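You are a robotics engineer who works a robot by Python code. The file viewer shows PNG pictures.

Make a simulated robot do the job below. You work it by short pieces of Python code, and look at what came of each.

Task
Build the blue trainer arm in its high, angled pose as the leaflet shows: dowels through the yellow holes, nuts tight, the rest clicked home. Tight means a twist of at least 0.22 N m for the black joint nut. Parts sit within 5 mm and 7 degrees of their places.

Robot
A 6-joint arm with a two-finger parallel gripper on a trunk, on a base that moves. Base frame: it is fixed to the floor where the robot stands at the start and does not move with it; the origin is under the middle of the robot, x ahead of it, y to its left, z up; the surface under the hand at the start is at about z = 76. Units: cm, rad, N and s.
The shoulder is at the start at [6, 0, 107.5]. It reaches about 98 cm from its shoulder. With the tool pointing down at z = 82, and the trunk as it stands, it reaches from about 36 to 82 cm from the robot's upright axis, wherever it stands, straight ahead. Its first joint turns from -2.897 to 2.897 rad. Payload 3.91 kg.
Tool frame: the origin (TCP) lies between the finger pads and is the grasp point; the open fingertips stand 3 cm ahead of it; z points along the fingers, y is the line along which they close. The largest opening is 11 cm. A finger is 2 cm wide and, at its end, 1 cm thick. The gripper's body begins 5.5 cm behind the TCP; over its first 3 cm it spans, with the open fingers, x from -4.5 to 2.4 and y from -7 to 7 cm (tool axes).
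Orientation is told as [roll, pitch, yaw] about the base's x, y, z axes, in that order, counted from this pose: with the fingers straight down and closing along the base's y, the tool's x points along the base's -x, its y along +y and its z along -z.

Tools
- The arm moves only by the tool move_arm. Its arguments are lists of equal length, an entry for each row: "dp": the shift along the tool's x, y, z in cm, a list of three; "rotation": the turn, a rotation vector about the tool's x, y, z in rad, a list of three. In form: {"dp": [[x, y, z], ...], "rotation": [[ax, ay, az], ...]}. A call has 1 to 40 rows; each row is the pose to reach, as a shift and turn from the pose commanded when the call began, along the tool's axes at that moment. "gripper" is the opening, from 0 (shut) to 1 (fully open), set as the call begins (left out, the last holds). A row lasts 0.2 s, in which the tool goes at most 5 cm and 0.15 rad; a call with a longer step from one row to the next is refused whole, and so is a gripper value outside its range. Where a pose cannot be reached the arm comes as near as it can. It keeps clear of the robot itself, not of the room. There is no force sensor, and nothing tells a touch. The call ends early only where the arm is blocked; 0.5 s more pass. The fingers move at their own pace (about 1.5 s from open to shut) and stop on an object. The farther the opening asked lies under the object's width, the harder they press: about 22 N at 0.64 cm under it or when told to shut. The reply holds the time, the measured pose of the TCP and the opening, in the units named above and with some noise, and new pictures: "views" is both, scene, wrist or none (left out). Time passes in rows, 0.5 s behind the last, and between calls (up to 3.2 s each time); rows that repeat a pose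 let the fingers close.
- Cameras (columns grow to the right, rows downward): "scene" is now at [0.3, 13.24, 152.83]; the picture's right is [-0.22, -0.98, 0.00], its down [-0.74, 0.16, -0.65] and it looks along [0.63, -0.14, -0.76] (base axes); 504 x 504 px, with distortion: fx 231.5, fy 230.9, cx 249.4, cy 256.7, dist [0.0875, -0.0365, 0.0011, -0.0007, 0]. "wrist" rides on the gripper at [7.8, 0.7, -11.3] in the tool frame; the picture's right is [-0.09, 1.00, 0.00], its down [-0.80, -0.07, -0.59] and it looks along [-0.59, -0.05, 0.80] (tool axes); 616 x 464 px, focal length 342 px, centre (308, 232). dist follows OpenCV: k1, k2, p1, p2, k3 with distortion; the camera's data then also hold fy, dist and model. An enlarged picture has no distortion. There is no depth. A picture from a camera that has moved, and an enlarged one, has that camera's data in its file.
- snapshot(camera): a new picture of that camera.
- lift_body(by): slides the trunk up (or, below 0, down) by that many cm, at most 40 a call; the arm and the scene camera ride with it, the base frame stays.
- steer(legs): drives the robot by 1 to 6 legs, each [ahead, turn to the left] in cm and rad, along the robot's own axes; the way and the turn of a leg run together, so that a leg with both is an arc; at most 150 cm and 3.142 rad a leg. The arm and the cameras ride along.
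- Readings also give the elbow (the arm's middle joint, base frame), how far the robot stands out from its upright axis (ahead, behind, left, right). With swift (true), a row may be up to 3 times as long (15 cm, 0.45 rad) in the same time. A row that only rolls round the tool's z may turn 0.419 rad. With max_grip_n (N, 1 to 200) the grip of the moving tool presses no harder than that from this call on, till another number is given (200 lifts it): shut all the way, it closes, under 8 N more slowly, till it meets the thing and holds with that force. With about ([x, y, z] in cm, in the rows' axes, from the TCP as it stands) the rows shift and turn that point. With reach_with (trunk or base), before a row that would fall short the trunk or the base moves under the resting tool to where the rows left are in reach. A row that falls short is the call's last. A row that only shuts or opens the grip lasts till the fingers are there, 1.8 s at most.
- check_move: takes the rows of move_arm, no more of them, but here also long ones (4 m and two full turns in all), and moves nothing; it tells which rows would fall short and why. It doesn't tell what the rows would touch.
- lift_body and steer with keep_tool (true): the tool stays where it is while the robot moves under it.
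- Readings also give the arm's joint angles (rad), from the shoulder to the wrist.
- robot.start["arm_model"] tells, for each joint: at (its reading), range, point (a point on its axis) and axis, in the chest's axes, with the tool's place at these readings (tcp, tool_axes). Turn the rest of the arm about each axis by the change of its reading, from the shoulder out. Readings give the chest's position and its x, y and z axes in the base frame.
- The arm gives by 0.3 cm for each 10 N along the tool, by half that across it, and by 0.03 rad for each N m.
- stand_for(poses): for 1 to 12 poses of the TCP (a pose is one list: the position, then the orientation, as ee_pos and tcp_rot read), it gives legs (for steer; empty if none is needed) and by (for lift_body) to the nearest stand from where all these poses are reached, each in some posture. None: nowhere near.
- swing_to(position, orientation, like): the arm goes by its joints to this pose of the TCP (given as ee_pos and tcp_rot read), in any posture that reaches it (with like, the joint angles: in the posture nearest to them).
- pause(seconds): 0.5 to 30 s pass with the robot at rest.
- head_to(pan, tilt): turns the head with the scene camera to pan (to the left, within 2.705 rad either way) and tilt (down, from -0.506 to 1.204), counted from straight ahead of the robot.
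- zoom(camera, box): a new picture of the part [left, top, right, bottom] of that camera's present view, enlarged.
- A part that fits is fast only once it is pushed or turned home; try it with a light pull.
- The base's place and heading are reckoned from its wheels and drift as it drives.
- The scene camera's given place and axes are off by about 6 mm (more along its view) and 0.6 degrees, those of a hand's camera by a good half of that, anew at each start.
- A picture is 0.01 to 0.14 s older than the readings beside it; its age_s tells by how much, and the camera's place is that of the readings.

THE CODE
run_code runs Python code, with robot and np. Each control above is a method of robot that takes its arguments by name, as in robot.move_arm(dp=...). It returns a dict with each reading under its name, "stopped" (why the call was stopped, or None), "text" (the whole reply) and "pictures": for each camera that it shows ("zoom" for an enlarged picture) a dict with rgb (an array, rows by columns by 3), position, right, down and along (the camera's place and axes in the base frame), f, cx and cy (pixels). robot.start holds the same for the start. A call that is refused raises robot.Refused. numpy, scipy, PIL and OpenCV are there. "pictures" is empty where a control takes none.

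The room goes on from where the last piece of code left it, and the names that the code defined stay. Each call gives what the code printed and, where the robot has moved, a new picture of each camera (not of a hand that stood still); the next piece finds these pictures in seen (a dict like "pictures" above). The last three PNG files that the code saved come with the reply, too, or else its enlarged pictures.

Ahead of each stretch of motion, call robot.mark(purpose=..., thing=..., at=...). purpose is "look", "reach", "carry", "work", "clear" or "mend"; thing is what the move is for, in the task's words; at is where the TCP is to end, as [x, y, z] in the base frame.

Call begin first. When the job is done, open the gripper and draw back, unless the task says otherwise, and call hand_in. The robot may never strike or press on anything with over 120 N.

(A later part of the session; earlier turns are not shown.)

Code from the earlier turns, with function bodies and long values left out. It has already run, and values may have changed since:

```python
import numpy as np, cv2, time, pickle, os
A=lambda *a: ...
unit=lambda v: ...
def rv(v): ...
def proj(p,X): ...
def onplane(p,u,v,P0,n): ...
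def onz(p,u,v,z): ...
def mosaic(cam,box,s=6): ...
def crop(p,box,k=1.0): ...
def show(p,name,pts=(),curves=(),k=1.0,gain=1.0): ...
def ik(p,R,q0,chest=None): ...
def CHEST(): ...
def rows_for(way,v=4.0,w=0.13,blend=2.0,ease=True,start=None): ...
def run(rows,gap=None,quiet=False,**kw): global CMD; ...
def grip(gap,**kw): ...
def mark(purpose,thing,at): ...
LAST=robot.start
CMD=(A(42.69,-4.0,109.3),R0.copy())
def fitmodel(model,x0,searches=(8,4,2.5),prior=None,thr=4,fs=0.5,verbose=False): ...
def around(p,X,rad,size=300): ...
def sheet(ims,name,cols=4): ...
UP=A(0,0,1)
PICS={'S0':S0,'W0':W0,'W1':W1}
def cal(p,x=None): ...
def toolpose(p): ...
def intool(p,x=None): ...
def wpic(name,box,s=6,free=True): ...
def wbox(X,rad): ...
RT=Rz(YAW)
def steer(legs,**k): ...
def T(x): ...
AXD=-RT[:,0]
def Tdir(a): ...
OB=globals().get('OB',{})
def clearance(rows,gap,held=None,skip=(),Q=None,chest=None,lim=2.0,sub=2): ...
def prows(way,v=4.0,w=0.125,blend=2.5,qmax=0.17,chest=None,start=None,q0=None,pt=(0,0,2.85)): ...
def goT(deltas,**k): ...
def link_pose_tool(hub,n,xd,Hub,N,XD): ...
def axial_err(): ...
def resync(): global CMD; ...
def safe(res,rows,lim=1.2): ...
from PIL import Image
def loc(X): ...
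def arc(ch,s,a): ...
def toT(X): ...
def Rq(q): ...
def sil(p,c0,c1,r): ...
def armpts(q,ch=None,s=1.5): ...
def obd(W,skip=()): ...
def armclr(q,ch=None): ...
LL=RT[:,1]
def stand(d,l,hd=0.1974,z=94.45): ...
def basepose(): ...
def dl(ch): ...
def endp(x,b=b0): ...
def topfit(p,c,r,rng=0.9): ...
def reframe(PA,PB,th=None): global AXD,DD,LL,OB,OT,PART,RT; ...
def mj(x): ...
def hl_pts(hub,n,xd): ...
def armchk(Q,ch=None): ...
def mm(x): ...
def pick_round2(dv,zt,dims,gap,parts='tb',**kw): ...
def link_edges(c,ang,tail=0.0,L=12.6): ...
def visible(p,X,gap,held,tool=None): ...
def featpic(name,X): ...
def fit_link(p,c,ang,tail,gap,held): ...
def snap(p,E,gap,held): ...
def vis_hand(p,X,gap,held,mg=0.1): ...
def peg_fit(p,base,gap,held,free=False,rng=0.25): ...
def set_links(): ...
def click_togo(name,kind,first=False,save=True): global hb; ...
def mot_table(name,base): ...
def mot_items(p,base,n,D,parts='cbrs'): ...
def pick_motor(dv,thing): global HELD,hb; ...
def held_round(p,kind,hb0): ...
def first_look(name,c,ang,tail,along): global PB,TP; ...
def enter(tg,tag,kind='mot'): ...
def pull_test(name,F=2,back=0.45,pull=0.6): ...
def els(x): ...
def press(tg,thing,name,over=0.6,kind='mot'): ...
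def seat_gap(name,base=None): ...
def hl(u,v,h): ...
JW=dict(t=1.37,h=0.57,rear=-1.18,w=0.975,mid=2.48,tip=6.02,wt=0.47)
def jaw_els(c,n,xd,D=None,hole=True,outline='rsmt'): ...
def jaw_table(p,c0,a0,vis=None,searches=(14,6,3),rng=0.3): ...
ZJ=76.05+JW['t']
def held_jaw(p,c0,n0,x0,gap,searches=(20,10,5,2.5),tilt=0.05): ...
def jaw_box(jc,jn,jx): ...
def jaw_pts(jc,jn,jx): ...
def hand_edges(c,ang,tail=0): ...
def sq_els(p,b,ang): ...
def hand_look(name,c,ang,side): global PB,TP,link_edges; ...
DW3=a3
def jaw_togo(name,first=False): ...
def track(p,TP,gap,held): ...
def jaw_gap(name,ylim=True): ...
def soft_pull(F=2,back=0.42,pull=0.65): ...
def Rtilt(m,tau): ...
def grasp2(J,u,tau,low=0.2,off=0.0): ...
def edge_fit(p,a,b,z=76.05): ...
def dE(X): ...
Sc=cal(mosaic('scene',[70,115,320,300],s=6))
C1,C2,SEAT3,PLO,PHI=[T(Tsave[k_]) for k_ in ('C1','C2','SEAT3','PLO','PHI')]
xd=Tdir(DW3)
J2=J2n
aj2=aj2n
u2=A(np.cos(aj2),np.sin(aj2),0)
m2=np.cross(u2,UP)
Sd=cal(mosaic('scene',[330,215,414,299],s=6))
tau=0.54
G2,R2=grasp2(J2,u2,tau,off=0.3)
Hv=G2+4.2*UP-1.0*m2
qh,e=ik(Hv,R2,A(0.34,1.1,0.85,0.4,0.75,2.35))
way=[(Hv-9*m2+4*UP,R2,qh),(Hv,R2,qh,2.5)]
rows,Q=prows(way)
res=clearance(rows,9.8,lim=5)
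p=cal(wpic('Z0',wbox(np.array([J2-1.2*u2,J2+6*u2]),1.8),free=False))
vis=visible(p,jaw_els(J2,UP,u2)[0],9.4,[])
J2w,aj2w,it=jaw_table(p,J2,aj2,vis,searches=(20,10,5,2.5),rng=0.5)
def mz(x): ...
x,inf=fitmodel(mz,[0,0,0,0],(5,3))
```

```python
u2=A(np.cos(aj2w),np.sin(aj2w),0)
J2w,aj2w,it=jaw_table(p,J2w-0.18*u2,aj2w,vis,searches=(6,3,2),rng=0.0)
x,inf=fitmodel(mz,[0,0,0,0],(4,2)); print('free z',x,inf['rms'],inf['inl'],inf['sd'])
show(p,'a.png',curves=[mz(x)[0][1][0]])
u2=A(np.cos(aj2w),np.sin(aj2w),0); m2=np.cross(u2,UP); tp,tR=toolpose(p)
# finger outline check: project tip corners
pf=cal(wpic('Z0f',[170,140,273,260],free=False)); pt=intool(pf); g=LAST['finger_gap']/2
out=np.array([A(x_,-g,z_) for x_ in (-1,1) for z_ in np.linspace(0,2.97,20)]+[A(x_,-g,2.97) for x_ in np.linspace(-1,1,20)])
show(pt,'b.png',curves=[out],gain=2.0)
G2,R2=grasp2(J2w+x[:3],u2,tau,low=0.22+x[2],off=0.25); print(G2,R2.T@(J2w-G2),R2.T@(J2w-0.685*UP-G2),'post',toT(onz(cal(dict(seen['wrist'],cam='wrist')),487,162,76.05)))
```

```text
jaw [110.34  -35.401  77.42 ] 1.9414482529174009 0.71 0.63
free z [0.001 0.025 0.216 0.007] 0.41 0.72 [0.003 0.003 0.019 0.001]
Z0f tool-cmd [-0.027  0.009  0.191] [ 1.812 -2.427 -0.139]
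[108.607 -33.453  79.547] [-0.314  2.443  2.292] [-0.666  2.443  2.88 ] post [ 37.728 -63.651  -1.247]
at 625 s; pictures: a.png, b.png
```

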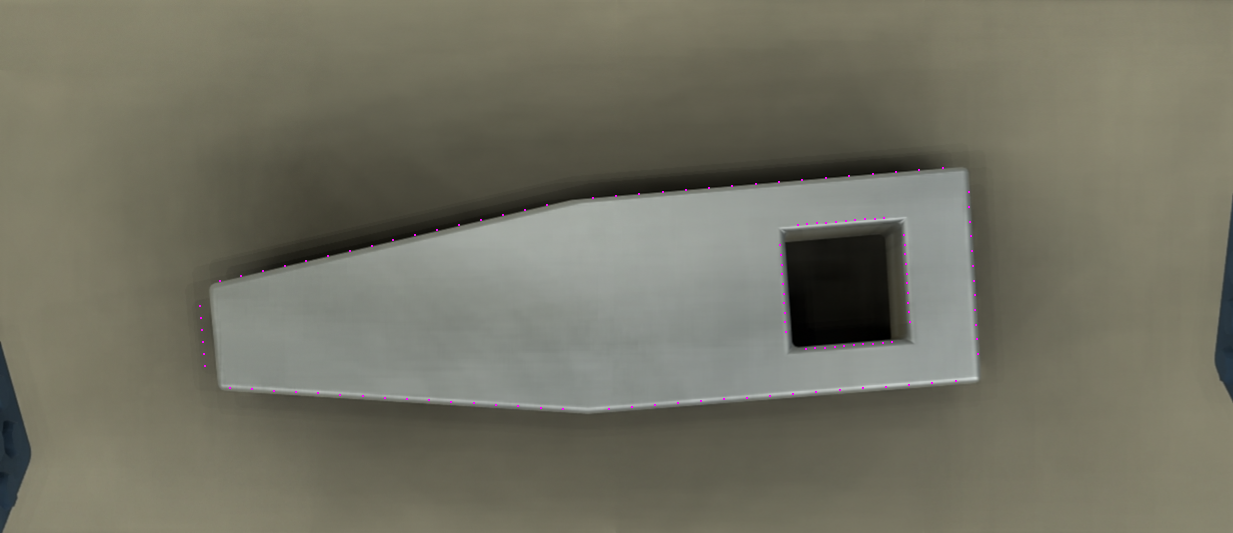

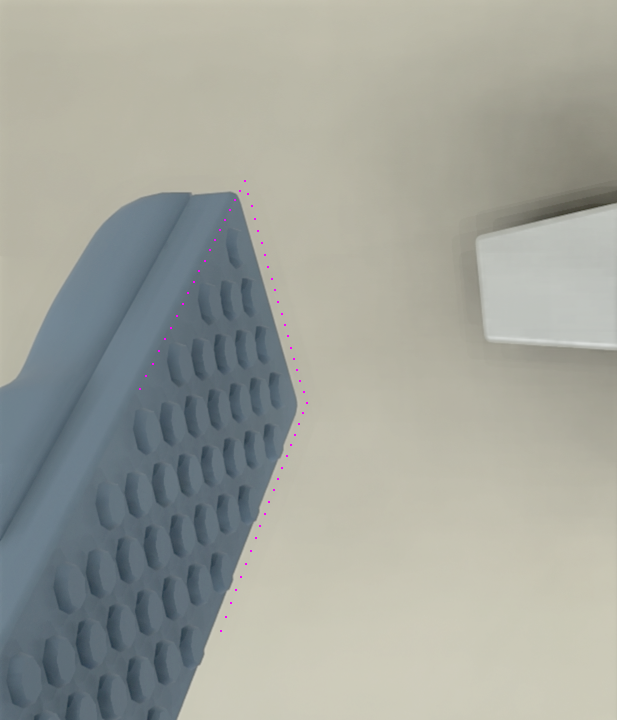

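```python
def mo(x):
    E=jaw_els(J2w+x[:3],UP,A(np.cos(aj2w+x[3]),np.sin(aj2w+x[3]),0),hole=False); return [(p,tuple(E),A(-1,-1,-1.3))]
x,inf=fitmodel(mo,[0,0,0,0],(6,3,2)); print('outline',x,inf['rms'],inf['inl'],inf['sd'])
Hc=np.array([onz(p,u,v,ZJ) for u,v in [(780,228),(906,218),(914,343),(789,353)]]); Oc=np.array([onz(p,u,v,ZJ) for u,v in [(966,168),(978,380),(210,286),(220,387)]])
print('corners: hole',Hc.mean(0),'length',np.linalg.norm(Oc[:2].mean(0)-Oc[2:].mean(0)),'angle',np.arctan2(*(Oc[2:].mean(0)-Oc[:2].mean(0))[1::-1]),J2w+x[:3],aj2w+x[3])
if abs(x[2])<0.15:
    J2=A(*(J2w+x[:3])[:2],ZJ); aj2=aj2w+x[3]; u2=A(np.cos(aj2),np.sin(aj2),0); m2=np.cross(u2,UP)
    G2,R2=grasp2(J2,u2,tau,low=0.22+0.5*x[2],off=0.25); tgt=CMD[0]+G2-tp
    rows=rows_for([(tgt+1.8*UP,R2,1.8),(tgt,R2,1.0)]); res=clearance(rows,9.4,skip=('table',),lim=4)
    if safe(res,rows,lim=1.5):
        mark('reach','second jaw',tgt); run(rows); print('corner height',(toolpose(cal(wpic('Z1',[200,140,440,260],s=3,free=False)))[0]+CMD[1]@A(-1,0,2.97))[2]-76.05,(A(LAST['ee_pos'])+CMD[1]@A(-1,0,2.97))[2]-76.05)
        show(cal(PICS['Z1']),'a.png')
```

```text
outline [-0.004  0.039  0.202  0.007] 0.36 0.97 [0.003 0.003 0.021 0.001]
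corners: hole [110.348 -35.412  77.42 ] length 7.148700783313629 angle 1.9484016246412355 [110.336 -35.362  77.622] 1.9484355826189588
at 625 s; pictures: none, as the robot has not moved
```

```python
J2=A(110.342,-35.39,ZJ); aj2=1.9484; u2=A(np.cos(aj2),np.sin(aj2),0); m2=np.cross(u2,UP)
G2,R2=grasp2(J2,u2,tau,low=0.22,off=0.25); tgt=CMD[0]+G2-0.5*(tp+A(LAST['ee_pos']))
rows=rows_for([(tgt+1.8*UP,R2,1.8),(tgt,R2,1.0)]); res=clearance(rows,9.4,skip=('table',),lim=4)
if safe(res,rows,lim=1.5):
    mark('reach','second jaw',tgt); run(rows)
    p=cal(wpic('Z1',[200,140,440,260],free=False)); tp,tR=toolpose(p)
    print('corner height',(tp+tR@A(-1,0,2.97))[2]-76.05,(A(LAST['ee_pos'])+CMD[1]@A(-1,0,2.97))[2]-76.05)
    x,inf=fitmodel(lambda x:[(p,tuple(jaw_els(J2+A(x[0],x[1],0),UP,A(np.cos(aj2+x[2]),np.sin(aj2+x[2]),0),hole=False)),A(-1,-1,-1.3))],[0,0,0],(25,10,4,2)); print(x,inf['rms'],inf['inl'])
    print('jaw centre in tool',tR.T@(J2+A(x[0],x[1],0)+2.42*u2-0.685*UP-tp)); show(p,'a.png',gain=1.5,k=0.9)
```

```text
clear: [(3.1, 'cam', 'wall', 5), (3.9, 'finger', 'post', 0)]
t 626.5 pos [108.36, -33.48, 79.37] err(tool) [-0.202  0.016  0.038] rot [ 0.002 -0.001 -0.003] gap 9.39 q [0.34  1.122 0.862 0.419 0.73  2.334] 
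Z1 tool-cmd [-0.134 -0.102 -0.054] [ 3.728 -2.385 -2.62 ]
corner height 0.3708740326997315 0.25846922469634137
[ 0.032 -0.095  0.   ] 0.45 0.98
jaw centre in tool [-0.446  0.314  2.934]
at 626 s; pictures: scene, wrist, a.png
```

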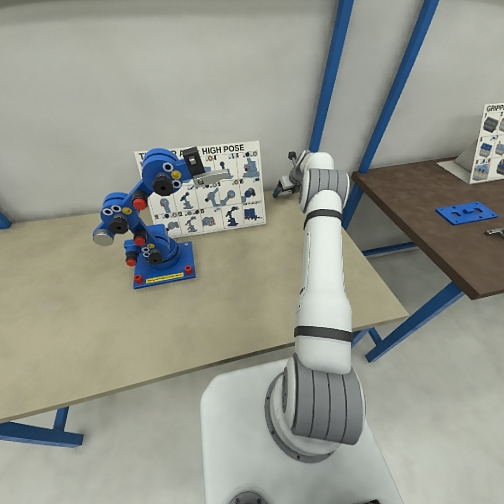

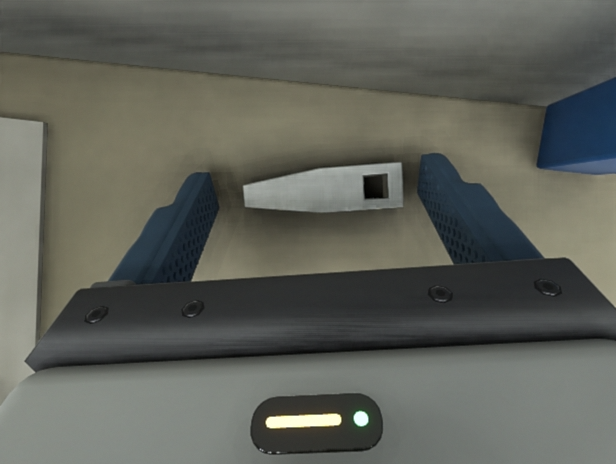

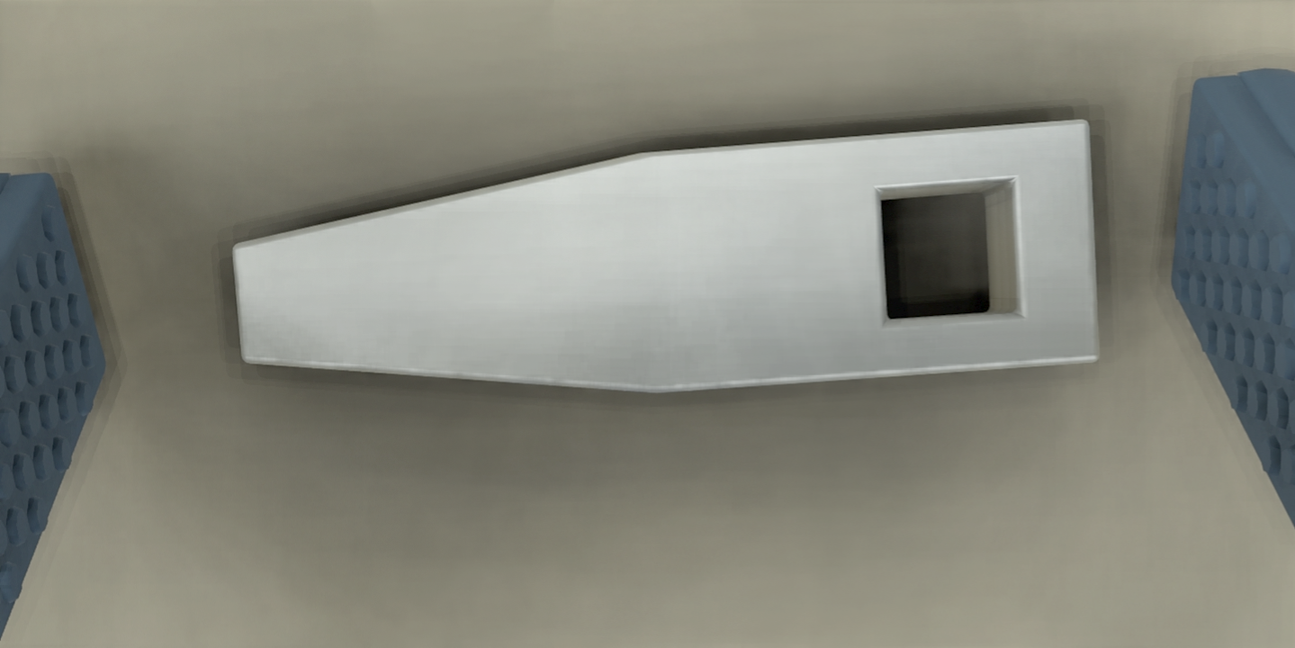

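```python
dv=0.2*m2-0.13*UP-0.3*u2
run([(CMD[0]+0.7*dv,CMD[1]),(CMD[0]+dv,CMD[1])],gap=8.4,quiet=True); grip(0.0,max_grip_n=200)
p=cal(wpic('Z2',[200,140,440,260],free=False)); tp,tR=toolpose(p); pt=intool(p)
c0=tR.T@(J2-tp); n0=tR.T@UP; x0=tR.T@u2; c0[1]=2.42; print(c0,n0,x0)
def mj(x,c0=c0,n0=n0,x0=x0,pt=pt):
    Rr=rv(x[3:]); return [(pt,tuple(jaw_els(c0+x[:3],Rr@n0,Rr@x0,hole=False,outline='sm')),A(-1,-1,-1.3))]
x,inf=fitmodel(mj,np.zeros(6),(25,10,4,2),prior=lambda x:np.r_[x[3:]/A(0.005,0.005,0.02),x[1]/0.02,(x[:3]@n0)/0.02]); print(x,inf['rms'],inf['inl'])
show(pt,'a.png',curves=[jaw_els(c0+x[:3],rv(x[3:])@n0,rv(x[3:])@x0)[0]],gain=1.5)
```

```text
t 628.4 pos [108.82, -33.62, 79.27] err(tool) [-0.036  0.016  0.102] rot [ 0.003 -0.003 -0.005] gap 7.09 q [0.34  1.141 0.829 0.41  0.745 2.34 ] 
Z2 tool-cmd [ 0.059 -0.185  0.109] [ 2.985 -3.157 -4.563]
[-0.397  2.42   1.966] [ 0.511 -0.    -0.859] [ 0.005 -1.     0.003]
[ 0.326 -0.019 -0.36   0.001 -0.    -0.002] 0.2 0.99
at 628 s; pictures: scene, wrist, a.png
```

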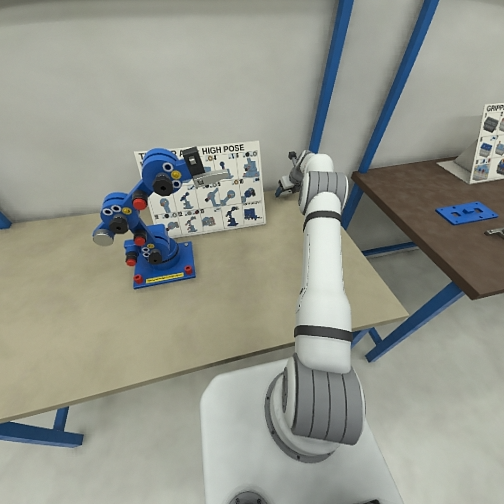

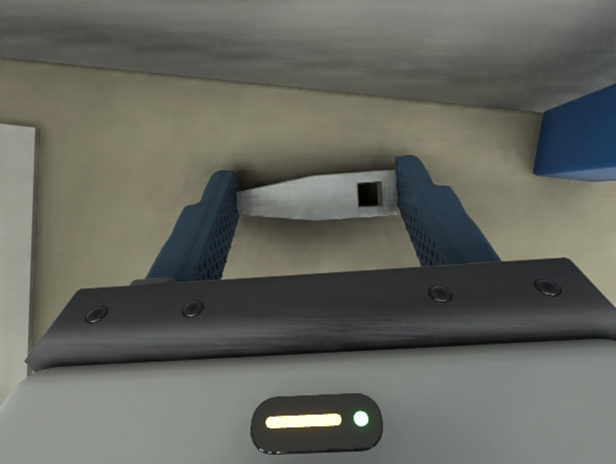

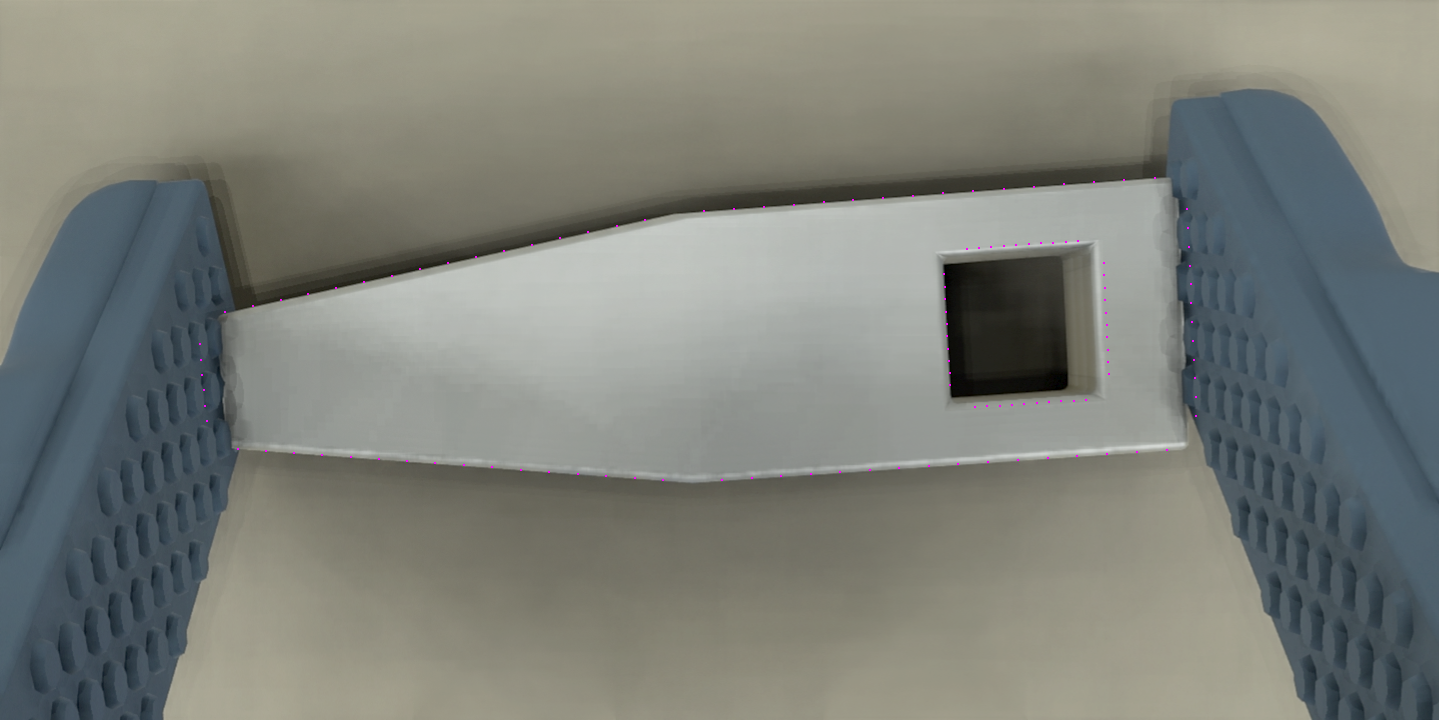

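```python
pl=lambda u,v:onplane(pt,u,v,c0,n0)
Hc=np.array([pl(*a) for a in [(938,253),(1097,240),(1105,398),(946,405)]]); Oc=np.array([pl(*a) for a in [(1170,177),(1186,447),(222,314),(233,448)]])
jc=Hc.mean(0); jn=n0.copy(); jx=unit(Oc[2:].mean(0)-Oc[:2].mean(0)); print(jc,jx,'len',np.linalg.norm(Oc[2:].mean(0)-Oc[:2].mean(0)),'w',np.linalg.norm(Oc[0]-Oc[1]),np.linalg.norm(Oc[2]-Oc[3]),'hole',np.linalg.norm(Hc[0]-Hc[1]),np.linalg.norm(Hc[1]-Hc[2]),'rear',(Oc[:2].mean(0)-jc)@jx,'side',(Oc[:2].mean(0)-jc)@np.cross(jn,jx))
HELD=jaw_box(jc,jn,jx); HP=jaw_pts(jc,jn,jx)
PHI=PHI-0.25*LL; SEAT3=SEAT3-0.25*LL
PLACE,Rp=link_pose_tool(jc,jn,jx,PHI+JW['t']*AXD,AXD,xd); pre=PLACE+5.0*AXD
qe,e=ik(pre,Rp,A(-0.7,-0.6,2.3,-1.1,0.8,1.1)); print(qe,e)
qm=A(0.25,-0.05,2.05,-0.1,0.7,1.75)
way=[(CMD[0]+3.5*UP-1.5*m2,CMD[1],None,2.5),(T((-4,-42,27)),Rq(qm),qm),(pre+4*AXD-6*LL-0.5*UP,Rp,qe),(pre,Rp,qe,2.0)]
rows,Q=prows(way); res=clearance(rows[2:],7.1,HP,lim=5); ac=armchk(Q); print(safe(res,rows))
print(np.array([toT(p_+2.85*R[:,2]) for p_,R in rows]).round(1).tolist()); print(Q[::4])
print('at seat'); clearance([(PLACE,Rp)],7.1,lim=3); clearance([(PLACE,Rp)],8.6,lim=3)
```

```text
[-0.31   2.426  2.018] [ 0.002 -1.     0.001] len 7.139806232771683 w 1.9942806392007841 1.0145598422236373 hole 1.1720902629098058 1.1684951668028087 rear -1.1544305809980857 side -0.0011760921475588864
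[-0.778 -0.541  2.276 -1.017  0.876  1.119] 2.544822875987002e-13
rows 36 q end [-0.778 -0.541  2.276 -1.017  0.876  1.119] q4max 2.37 j6 0.71..0.88 
clear: [(3.0, 'cam', 'leaflet', 4), (3.7, 'held', 'peghi', 33), (3.7, 'held', 'table', 0), (3.9, 'finger', 'stack3', 33), (4.0, 'cam', 'onjaw1', 14), (4.0, 'finger', 'leaflet', 4), (4.0, 'finger', 'peghi', 33), (4.0, 'finger', 'table', 0), (4.3, 'held', 'stack3', 33), (4.4, 'finger', 'onjaw1', 24), (4.4, 'held', 'onjaw1', 33)]
arm (9.5, 'leaflet', 3)
NOT RUN: would fall short: row 23, 24, 25, 26, 27, 28, 29, 30, 31, 32, 33, 36 (row 23: the arm would meet the robot's body; short by 0.5 cm and 0.035 rad; another posture of the arm reaches the last pose; with reach_with the robot looks for a place from which the rows are in reach)
False
[[35.9, -53.7, 0.2], [35.2, -53.8, 1.4], [33.4, -53.5, 3.4], [30.7, -52.7, 5.4], [27.3, -51.7, 7.3], [24.0, -50.7, 9.2], [20.7, -49.7, 11.1], [17.4, -48.7, 12.9], [14.1, -47.7, 14.8], [10.8, -46.7, 16.7], [7.5, -45.7, 18.6], [4.2, -44.7, 20.4], [1.0, -43.7, 22.2], [-1.6, -42.7, 23.8], [-3.2, -41.6, 25.1], [-4.1, -40.5, 26.0], [-4.7, -39.4, 26.9], [-5.3, -38.3, 27.8], [-6.0, -37.2, 28.6], [-6.6, -36.1, 29.5], [-7.3, -35.0, 30.3], [-7.9, -33.9, 31.2], [-8.5, -32.9, 32.0], [-9.2, -31.8, 32.9], [-9.8, -30.7, 33.7], [-10.4, -29.6, 34.6], [-11.1, -28.5, 35.4], [-11.7, -27.4, 36.3], [-12.3, -26.3, 37.2], [-12.9, -25.2, 38.0], [-13.1, -24.0, 38.7], [-12.6, -22.5, 39.0], [-11.5, -20.9, 39.2], [-10.5, -19.4, 39.3], [-9.9, -18.5, 39.4], [-9.7, -18.1, 39.4]]
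[[ 0.343  1.125  0.845  0.411  0.744  2.343]
 [ 0.34   0.814  1.23   0.313  0.742  2.223]
 [ 0.309  0.42   1.678  0.13   0.724  2.019]
 [ 0.262 -0.     2.043 -0.051  0.707  1.818]
 [ 0.131 -0.251  2.189 -0.238  0.723  1.615]
 [-0.054 -0.403  2.252 -0.425  0.753  1.414]
 [-0.268 -0.549  2.309 -0.611  0.783  1.215]
 [-0.512 -0.683  2.358 -0.798  0.813  1.015]
 [-0.724 -0.636  2.326 -0.96   0.854  1.021]]
at seat
clear: [(0.3, 'finger', 'hand', 0), (0.5, 'finger', 'peghi', 0), (1.8, 'finger', 'onjaw1', 0), (2.5, 'finger', 'stack3', 0)]
clear: [(0.5, 'finger', 'hand', 0), (1.3, 'finger', 'peghi', 0), (1.9, 'finger', 'onjaw1', 0), (1.9, 'finger', 'stack3', 0)]
at 628 s; pictures: scene, wrist
```

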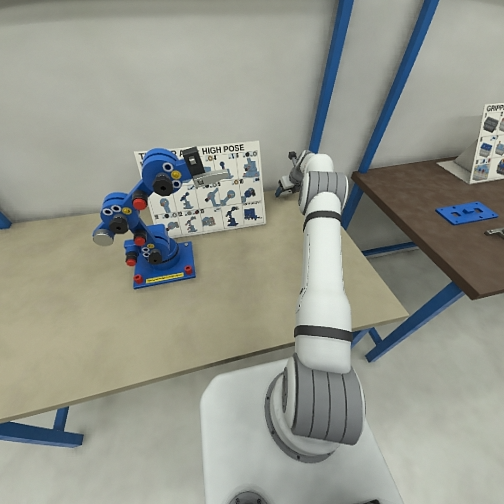

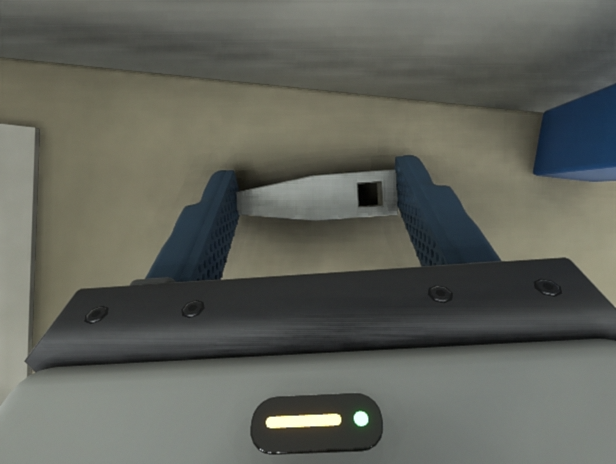

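```python
for back in (8,11,14,17):
    ch=arc(CHEST(),-back,0); print(back,*ik(pre+3*AXD-4*LL,Rp,qe,ch),*ik(pre,Rp,qe,ch))
lift_rows=rows_for([(CMD[0]+1.5*UP,CMD[1],1.2),(CMD[0]+5*UP-2.5*m2-0.8*u2,CMD[1],2.0)])
pe=lift_rows[-1][0]; fw=CHEST()[1][:,0]
res=clearance(lift_rows[2:]+[(pe-s*fw,CMD[1]) for s in range(2,16,2)],7.1,HP,lim=6)
```

```text
8 [-0.471 -0.491  2.248 -0.902  0.615  0.891] 2.2406143504186143e-14 [-0.561 -0.367  2.168 -1.001  0.66   1.036] 3.142245006995504e-14
11 [-0.415 -0.416  2.201 -0.895  0.554  0.869] 6.018789501751057e-14 [-0.505 -0.298  2.117 -0.994  0.605  1.012] 2.0631025030110257e-14
14 [-0.37  -0.341  2.15  -0.889  0.506  0.85 ] 1.7527718085834538e-14 [-0.459 -0.229  2.061 -0.984  0.561  0.986] 6.109884745035257e-13
17 [-0.334 -0.267  2.092 -0.88   0.468  0.83 ] 4.785991790455567e-14 [-0.42  -0.16   1.999 -0.97   0.526  0.958] 6.318062718041527e-11
clear: [(2.3, 'held', 'table', 0), (2.6, 'finger', 'table', 0), (3.4, 'cam', 'wall', 0), (4.7, 'finger', 'post', 0), (5.0, 'finger', 'wall', 0), (5.1, 'body', 'post', 0), (5.7, 'held', 'wall', 0)]
at 628 s; pictures: none, as the robot has not moved
```

```python
mark('carry','second jaw',PLACE); run(lift_rows)
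def jaw_check(name,ref='Z2'):
    ims=[]
    for n in (ref,name):
        q_=intool(cal(PICS[n])); ims.append(show(crop(q_,np.r_[proj(q_,jc+2.42*jx)-A(560,230),proj(q_,jc+2.42*jx)+A(560,230)],0.8),None,curves=[jaw_els(jc,jn,jx)[0]],gain=1.3))
    sheet(ims,'b.png',cols=1)
wpic('Z3',[200,140,440,260],free=False); jaw_check('Z3')
if abs(LAST['finger_gap']-7.09)<0.12:
    r=steer([[-13.0,0.0]]); resync(); print(r['stopped'])
    Sc=cal(mosaic('scene',[90,105,300,280],s=6)); PICS['S26']=Sc; Image.fromarray(Sc['rgb']).save('a.png')
```

```text
t 630.1 pos [106.7, -35.17, 84.15] err(tool) [-0.134 -0.125  0.184] rot [ 0.005 -0.003 -0.005] gap 7.09 q [0.368 1.019 0.939 0.419 0.766 2.316] 
Z3 tool-cmd [ 0.101 -0.177  0.073] [ 2.625 -4.306 -1.509]
t 631.6 pos [93.51, -37.4, 84.24] err(tool) [-0.041 -0.113  0.176] rot [ 0.002 -0.003 -0.004] gap 7.09 q [0.367 1.021 0.935 0.419 0.768 2.318] 
 base [7.52, -27.93, 0.168] chest [7.48, -28.07, 94.56]
resync [ 0.011  0.21  -0.129] [0.117 3.586 5.073]
None
at 632 s; pictures: scene, wrist, b.png, a.png
```

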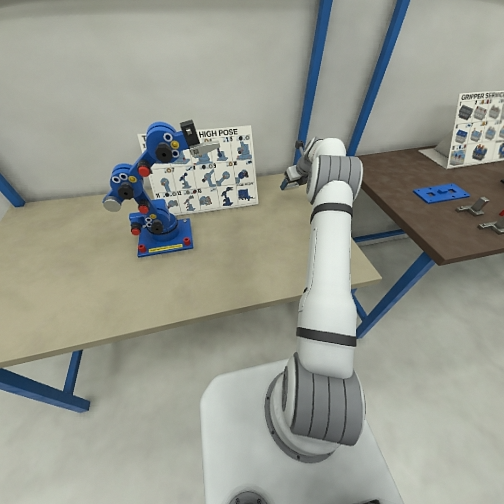

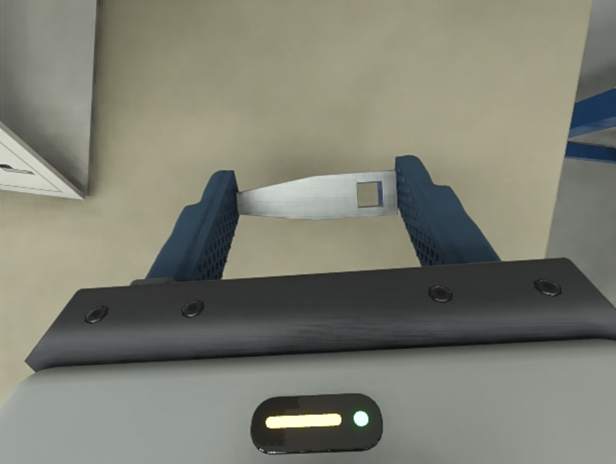

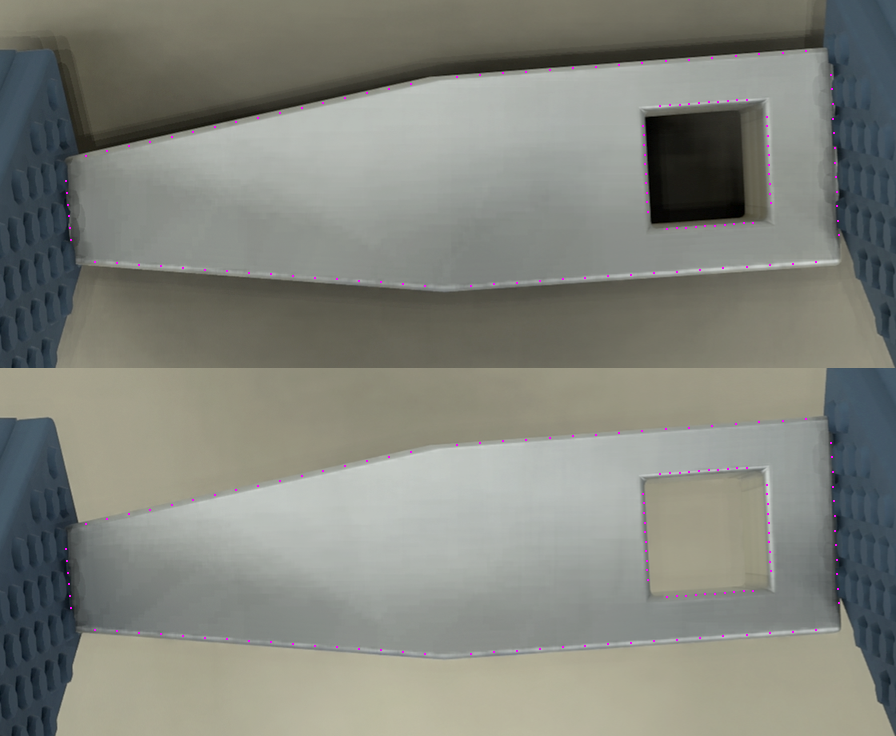

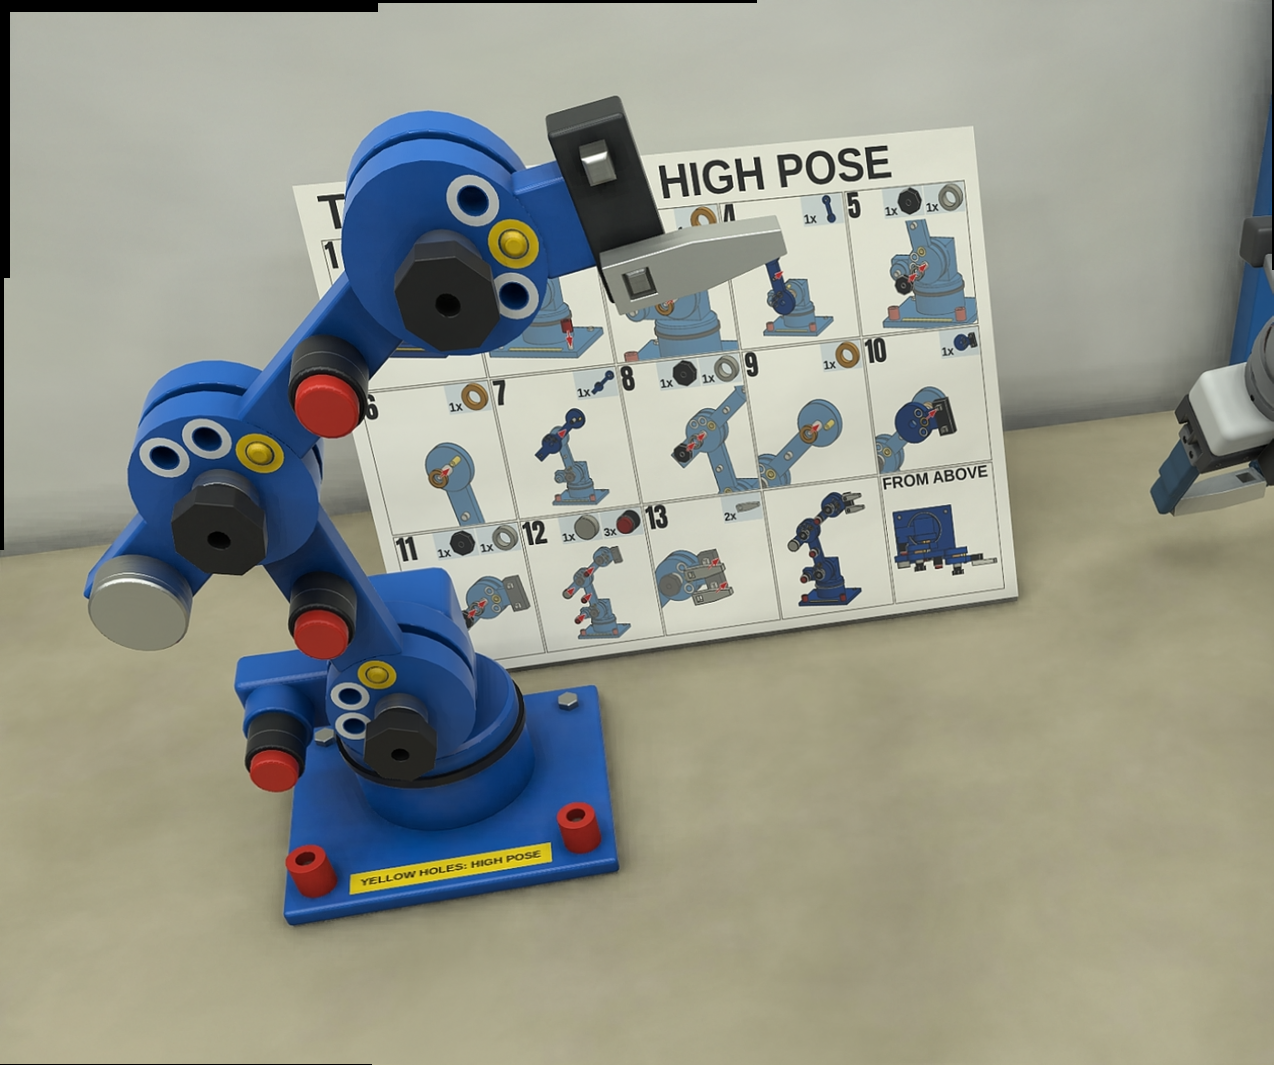

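```python
E=hand_edges(SEAT3,DW3); v=E[3].copy(); uv=proj(Sc,E[0]); v&=np.linalg.norm(uv-A(447,297),axis=1)>62
x,inf=fitmodel(lambda x:[(Sc,(E[0][v]+RT@A(0,x[0],x[1]),E[1][v],E[2][v]))],[0,0],(12,6,3)); print('hand link offset (left, up)',x,inf['rms'],inf['inl'])
o=RT@A(0,x[0],0.5*x[1]); SEAT3=SEAT3+o; PHI=PHI+o
PLACE,Rp=link_pose_tool(jc,jn,jx,PHI+JW['t']*AXD,AXD,xd); pre=PLACE+5.0*AXD
qe,e=ik(pre,Rp,A(-0.47,-0.25,2.1,-1.0,0.57,1.0)); qm=A(0.2,0.15,1.85,-0.2,0.55,1.7)
way=[(T((-6,-43,26)),Rq(qm),qm),(pre+4*AXD-6*LL-0.5*UP,Rp,qe),(pre,Rp,qe,2.0)]
rows,Q=prows(way); res=clearance(rows,7.1,HP,lim=5); ac=armchk(Q); print(Q[:,1].min())
if safe(res,rows,lim=2) and ac>3:
    mark('carry','second jaw',PLACE); run(rows)
    wpic('Z4j',[200,140,440,260],free=False); jaw_check('Z4j')
```

```text
hand link offset (left, up) [0.013 0.02 ] 0.28 0.98
rows 32 q end [-0.469 -0.239  2.07  -0.989  0.571  0.995] q4max 2.19 j6 0.47..0.77 
clear: [(3.7, 'held', 'peghi', 31), (3.9, 'finger', 'stack3', 31), (4.0, 'finger', 'peghi', 31), (4.2, 'held', 'stack3', 31), (4.4, 'held', 'onjaw1', 31)]
arm (14.6, 'onjaw1', 13)
-0.37097894014999533
t 638.2 pos [55.89, -6.98, 118.1] err(tool) [0.033 0.197 0.038] rot [-0.001 -0.001  0.004] gap 7.09 q [-0.473 -0.239  2.073 -0.998  0.571  1.011] 
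Z4j tool-cmd [-0.085  0.182  0.011] [-0.367 -5.261  4.314]
at 638 s; pictures: scene, wrist, b.png
```

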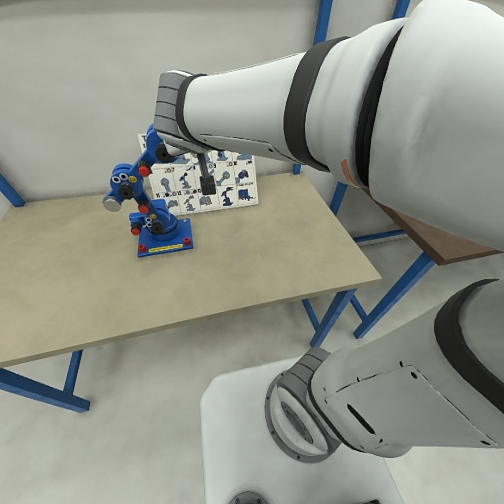

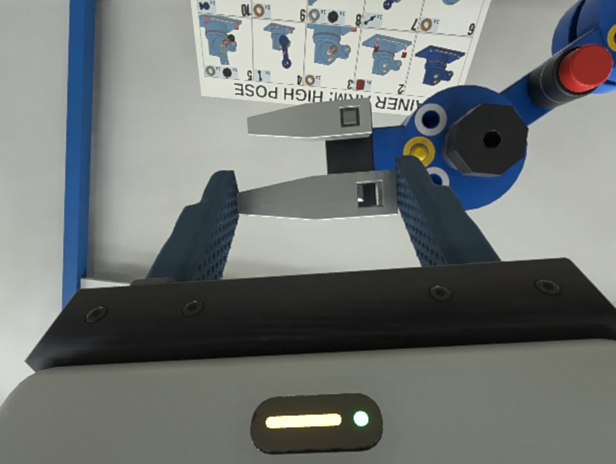

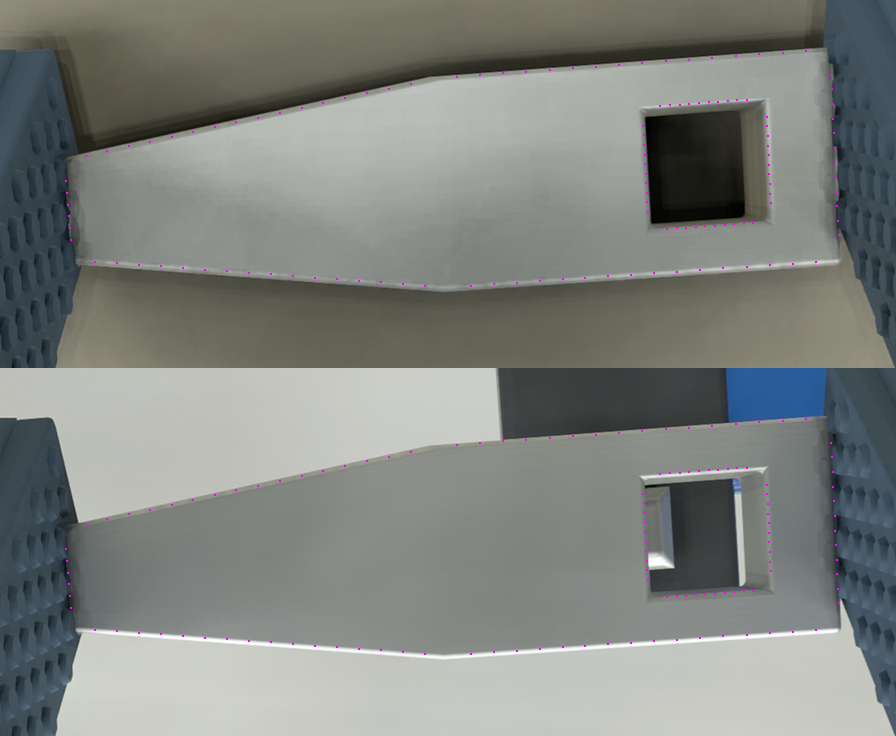

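```python
gap=LAST['finger_gap']; E=hand_edges(SEAT3,DW3); p=featpic('Z4',E[0]); keep=link_edges; link_edges=hand_edges
try: C3,a3=fit_link(p,SEAT3,DW3,0,gap,HELD)
finally: link_edges=keep
print(toT(C3),a3); xd=Tdir(a3); yd=np.cross(AXD,xd)
PB=C3+6.9*xd+2.225*yd; TP=snap(p,hand_edges(C3,a3),gap,HELD)
lo=C3+6.9*xd-2.215*yd
show(p,'a.png',curves=[TP[0],sq_els(p,PB,a3)[0],jaw_els(lo+1.37*AXD,AXD,xd)[0]],k=1.0,gain=1.2)
show(around(p,PB+1.2*AXD,1.2,600),'b.png',curves=[sq_els(p,PB,a3)[0]],gain=1.3)
tp,tR=toolpose(p); print('to go',RT.T@(PB-(tp+tR@(jc-JW['t']*jn))),RT.T@tR@jn)
```

```text
Z4 tool-cmd [-0.085  0.182  0.011] [-0.367 -5.261  4.314]
link [0.08  0.009 0.04  0.   ] 0.53 0.98 [0.019 0.009 0.01 ] 105
[-3.771 -9.176 36.326] -1.391171775469699
to go [ 5.019 -0.201 -0.006] [-1.     0.001 -0.006]
at 638 s; pictures: a.png, b.png
```

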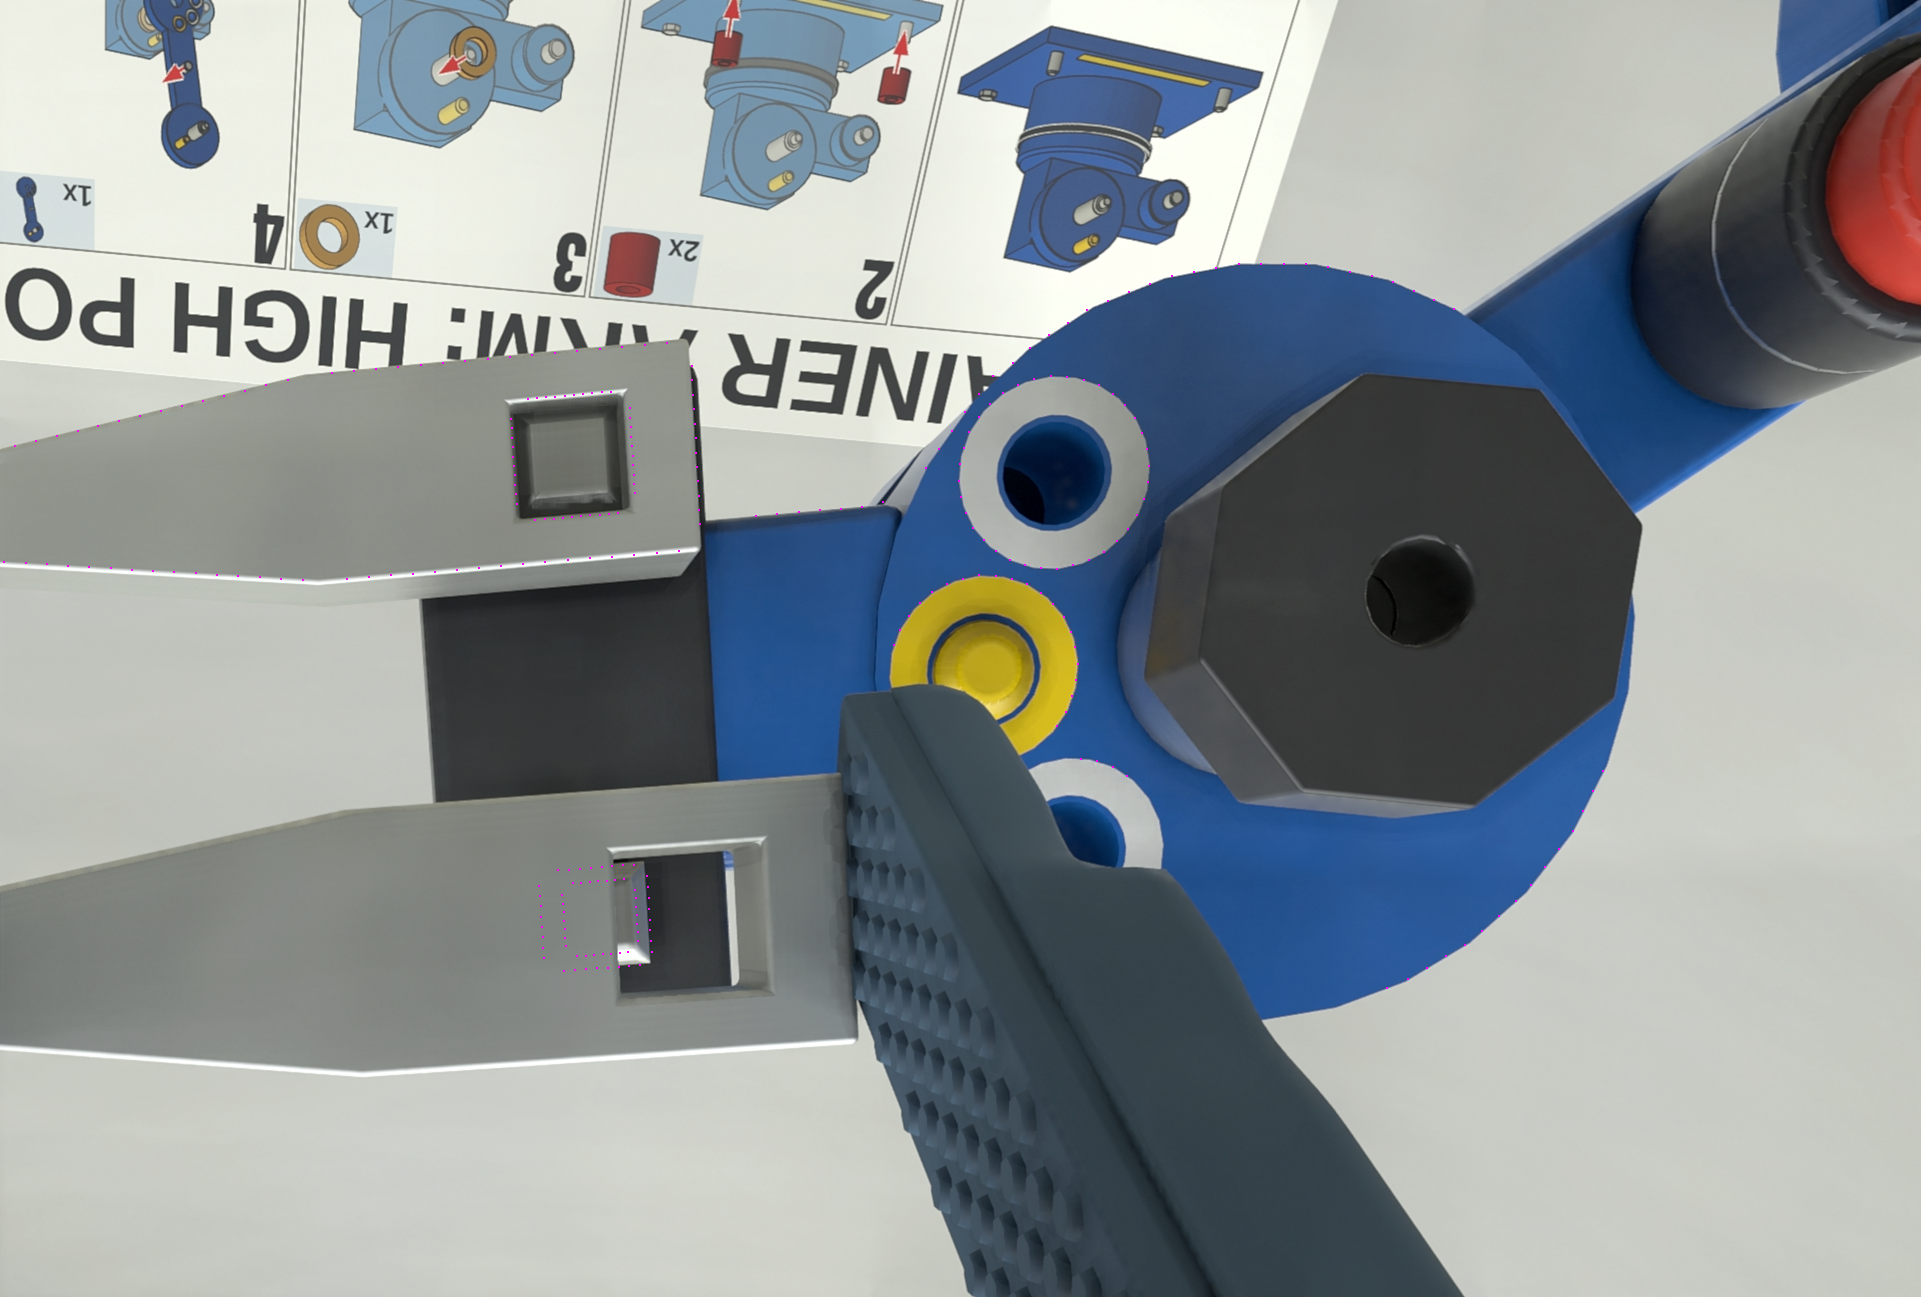

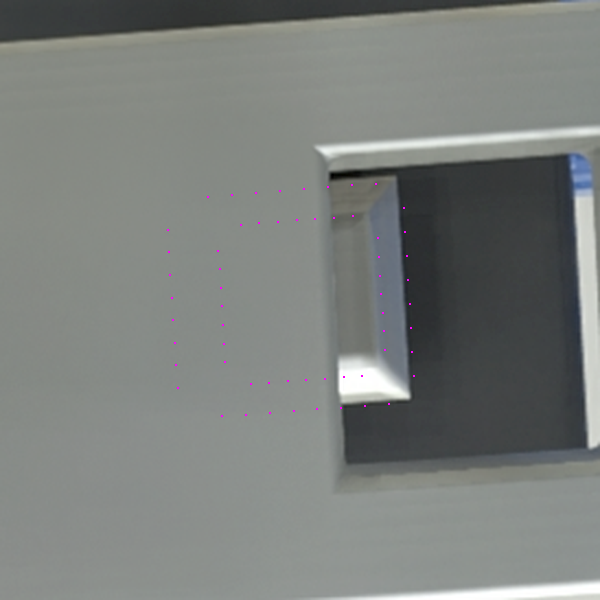

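```python
PB=PB+0.025*xd-0.02*yd; tg=RT.T@(PB-(tp+tR@(jc-JW['t']*jn))); D=tg[0]-1.65
goT([(f*D,min(1,f/0.7)*tg[1],min(1,f/0.7)*tg[2]) for f in (0.1,0.35,0.65,0.88,1.0)],quiet=True)
def jaw2_look(name):
    tg=jaw_togo(name); p=cal(PICS[name]); tp,tR=toolpose(p); b=tp+tR@(jc-JW['t']*jn)+RT@tg
    show(around(p,b+1.2*AXD,1.5,600),'b.png',curves=[sq_els(p,b,a3)[0],jaw_els(tp+tR@jc,tR@jn,tR@jx)[0]],gain=1.3); return tg
tg=jaw2_look('Z5')
```

```text
Z5 tool-cmd [-0.008 -0.056  0.079] [-1.339 -4.921  4.206]
track [-0.045 -0.108 -0.096] 0.31 0.98 [0.005 0.002 0.002] 107
to go [ 1.588  0.142 -0.039] n [-1.     0.    -0.005] roll err 0.0046
at 640 s; pictures: scene, wrist, z1.png, b.png
```

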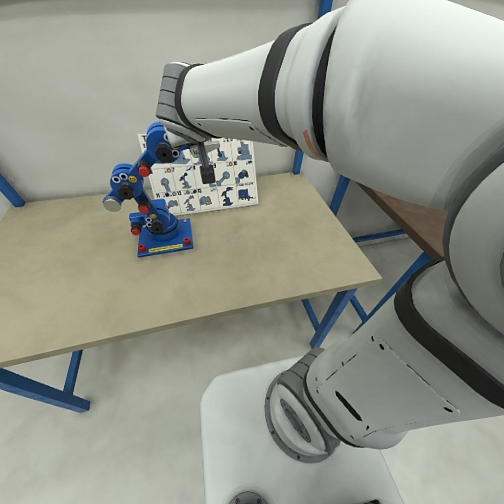

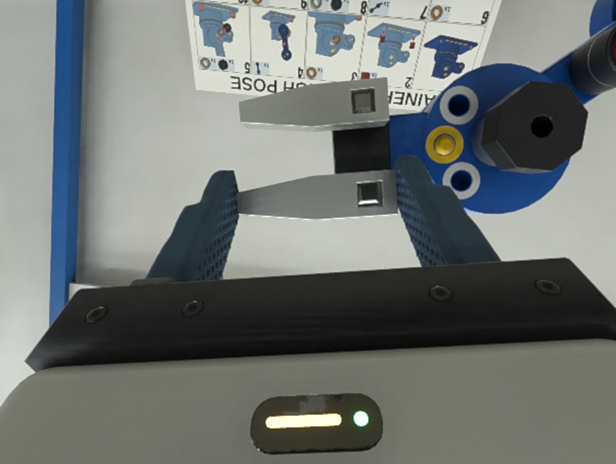

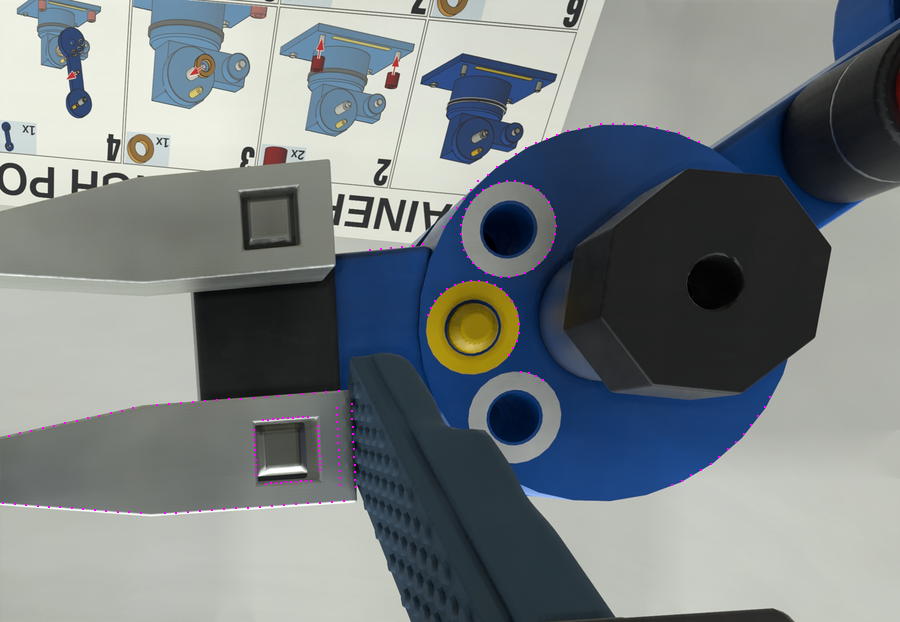

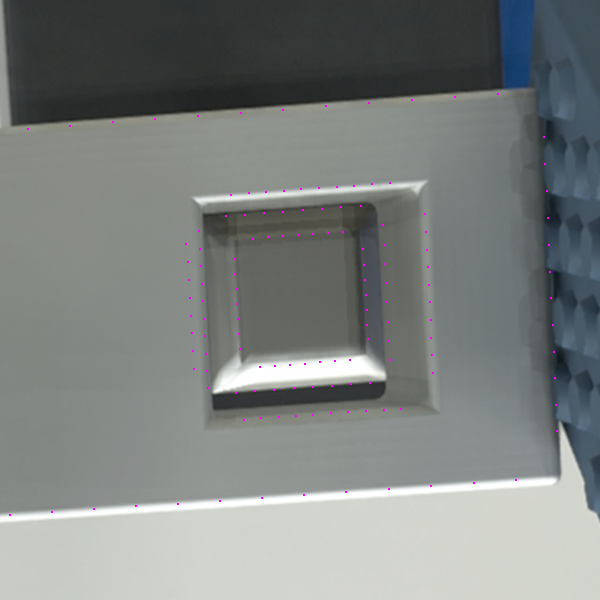

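```python
D=tg[0]-0.7; l_,u_=0.11,-0.045
goT([(0.06,l_,u_)]+[(f*D,l_,u_) for f in (0.3,0.68,1.0)],quiet=True); axial_err()
tg=jaw2_look('Z6')
```

```text
short by 0.02 / -0.03
Z6 tool-cmd [-0.01  -0.055 -0.032] [-0.81  -0.702  1.937]
track [-0.159 -0.102 -0.093] 0.21 0.93 [0.004 0.002 0.001] 106
to go [ 0.686  0.028 -0.03 ] n [-1.     0.    -0.001] roll err 0.0023
at 641 s; pictures: scene, wrist, z1.png, b.png
```

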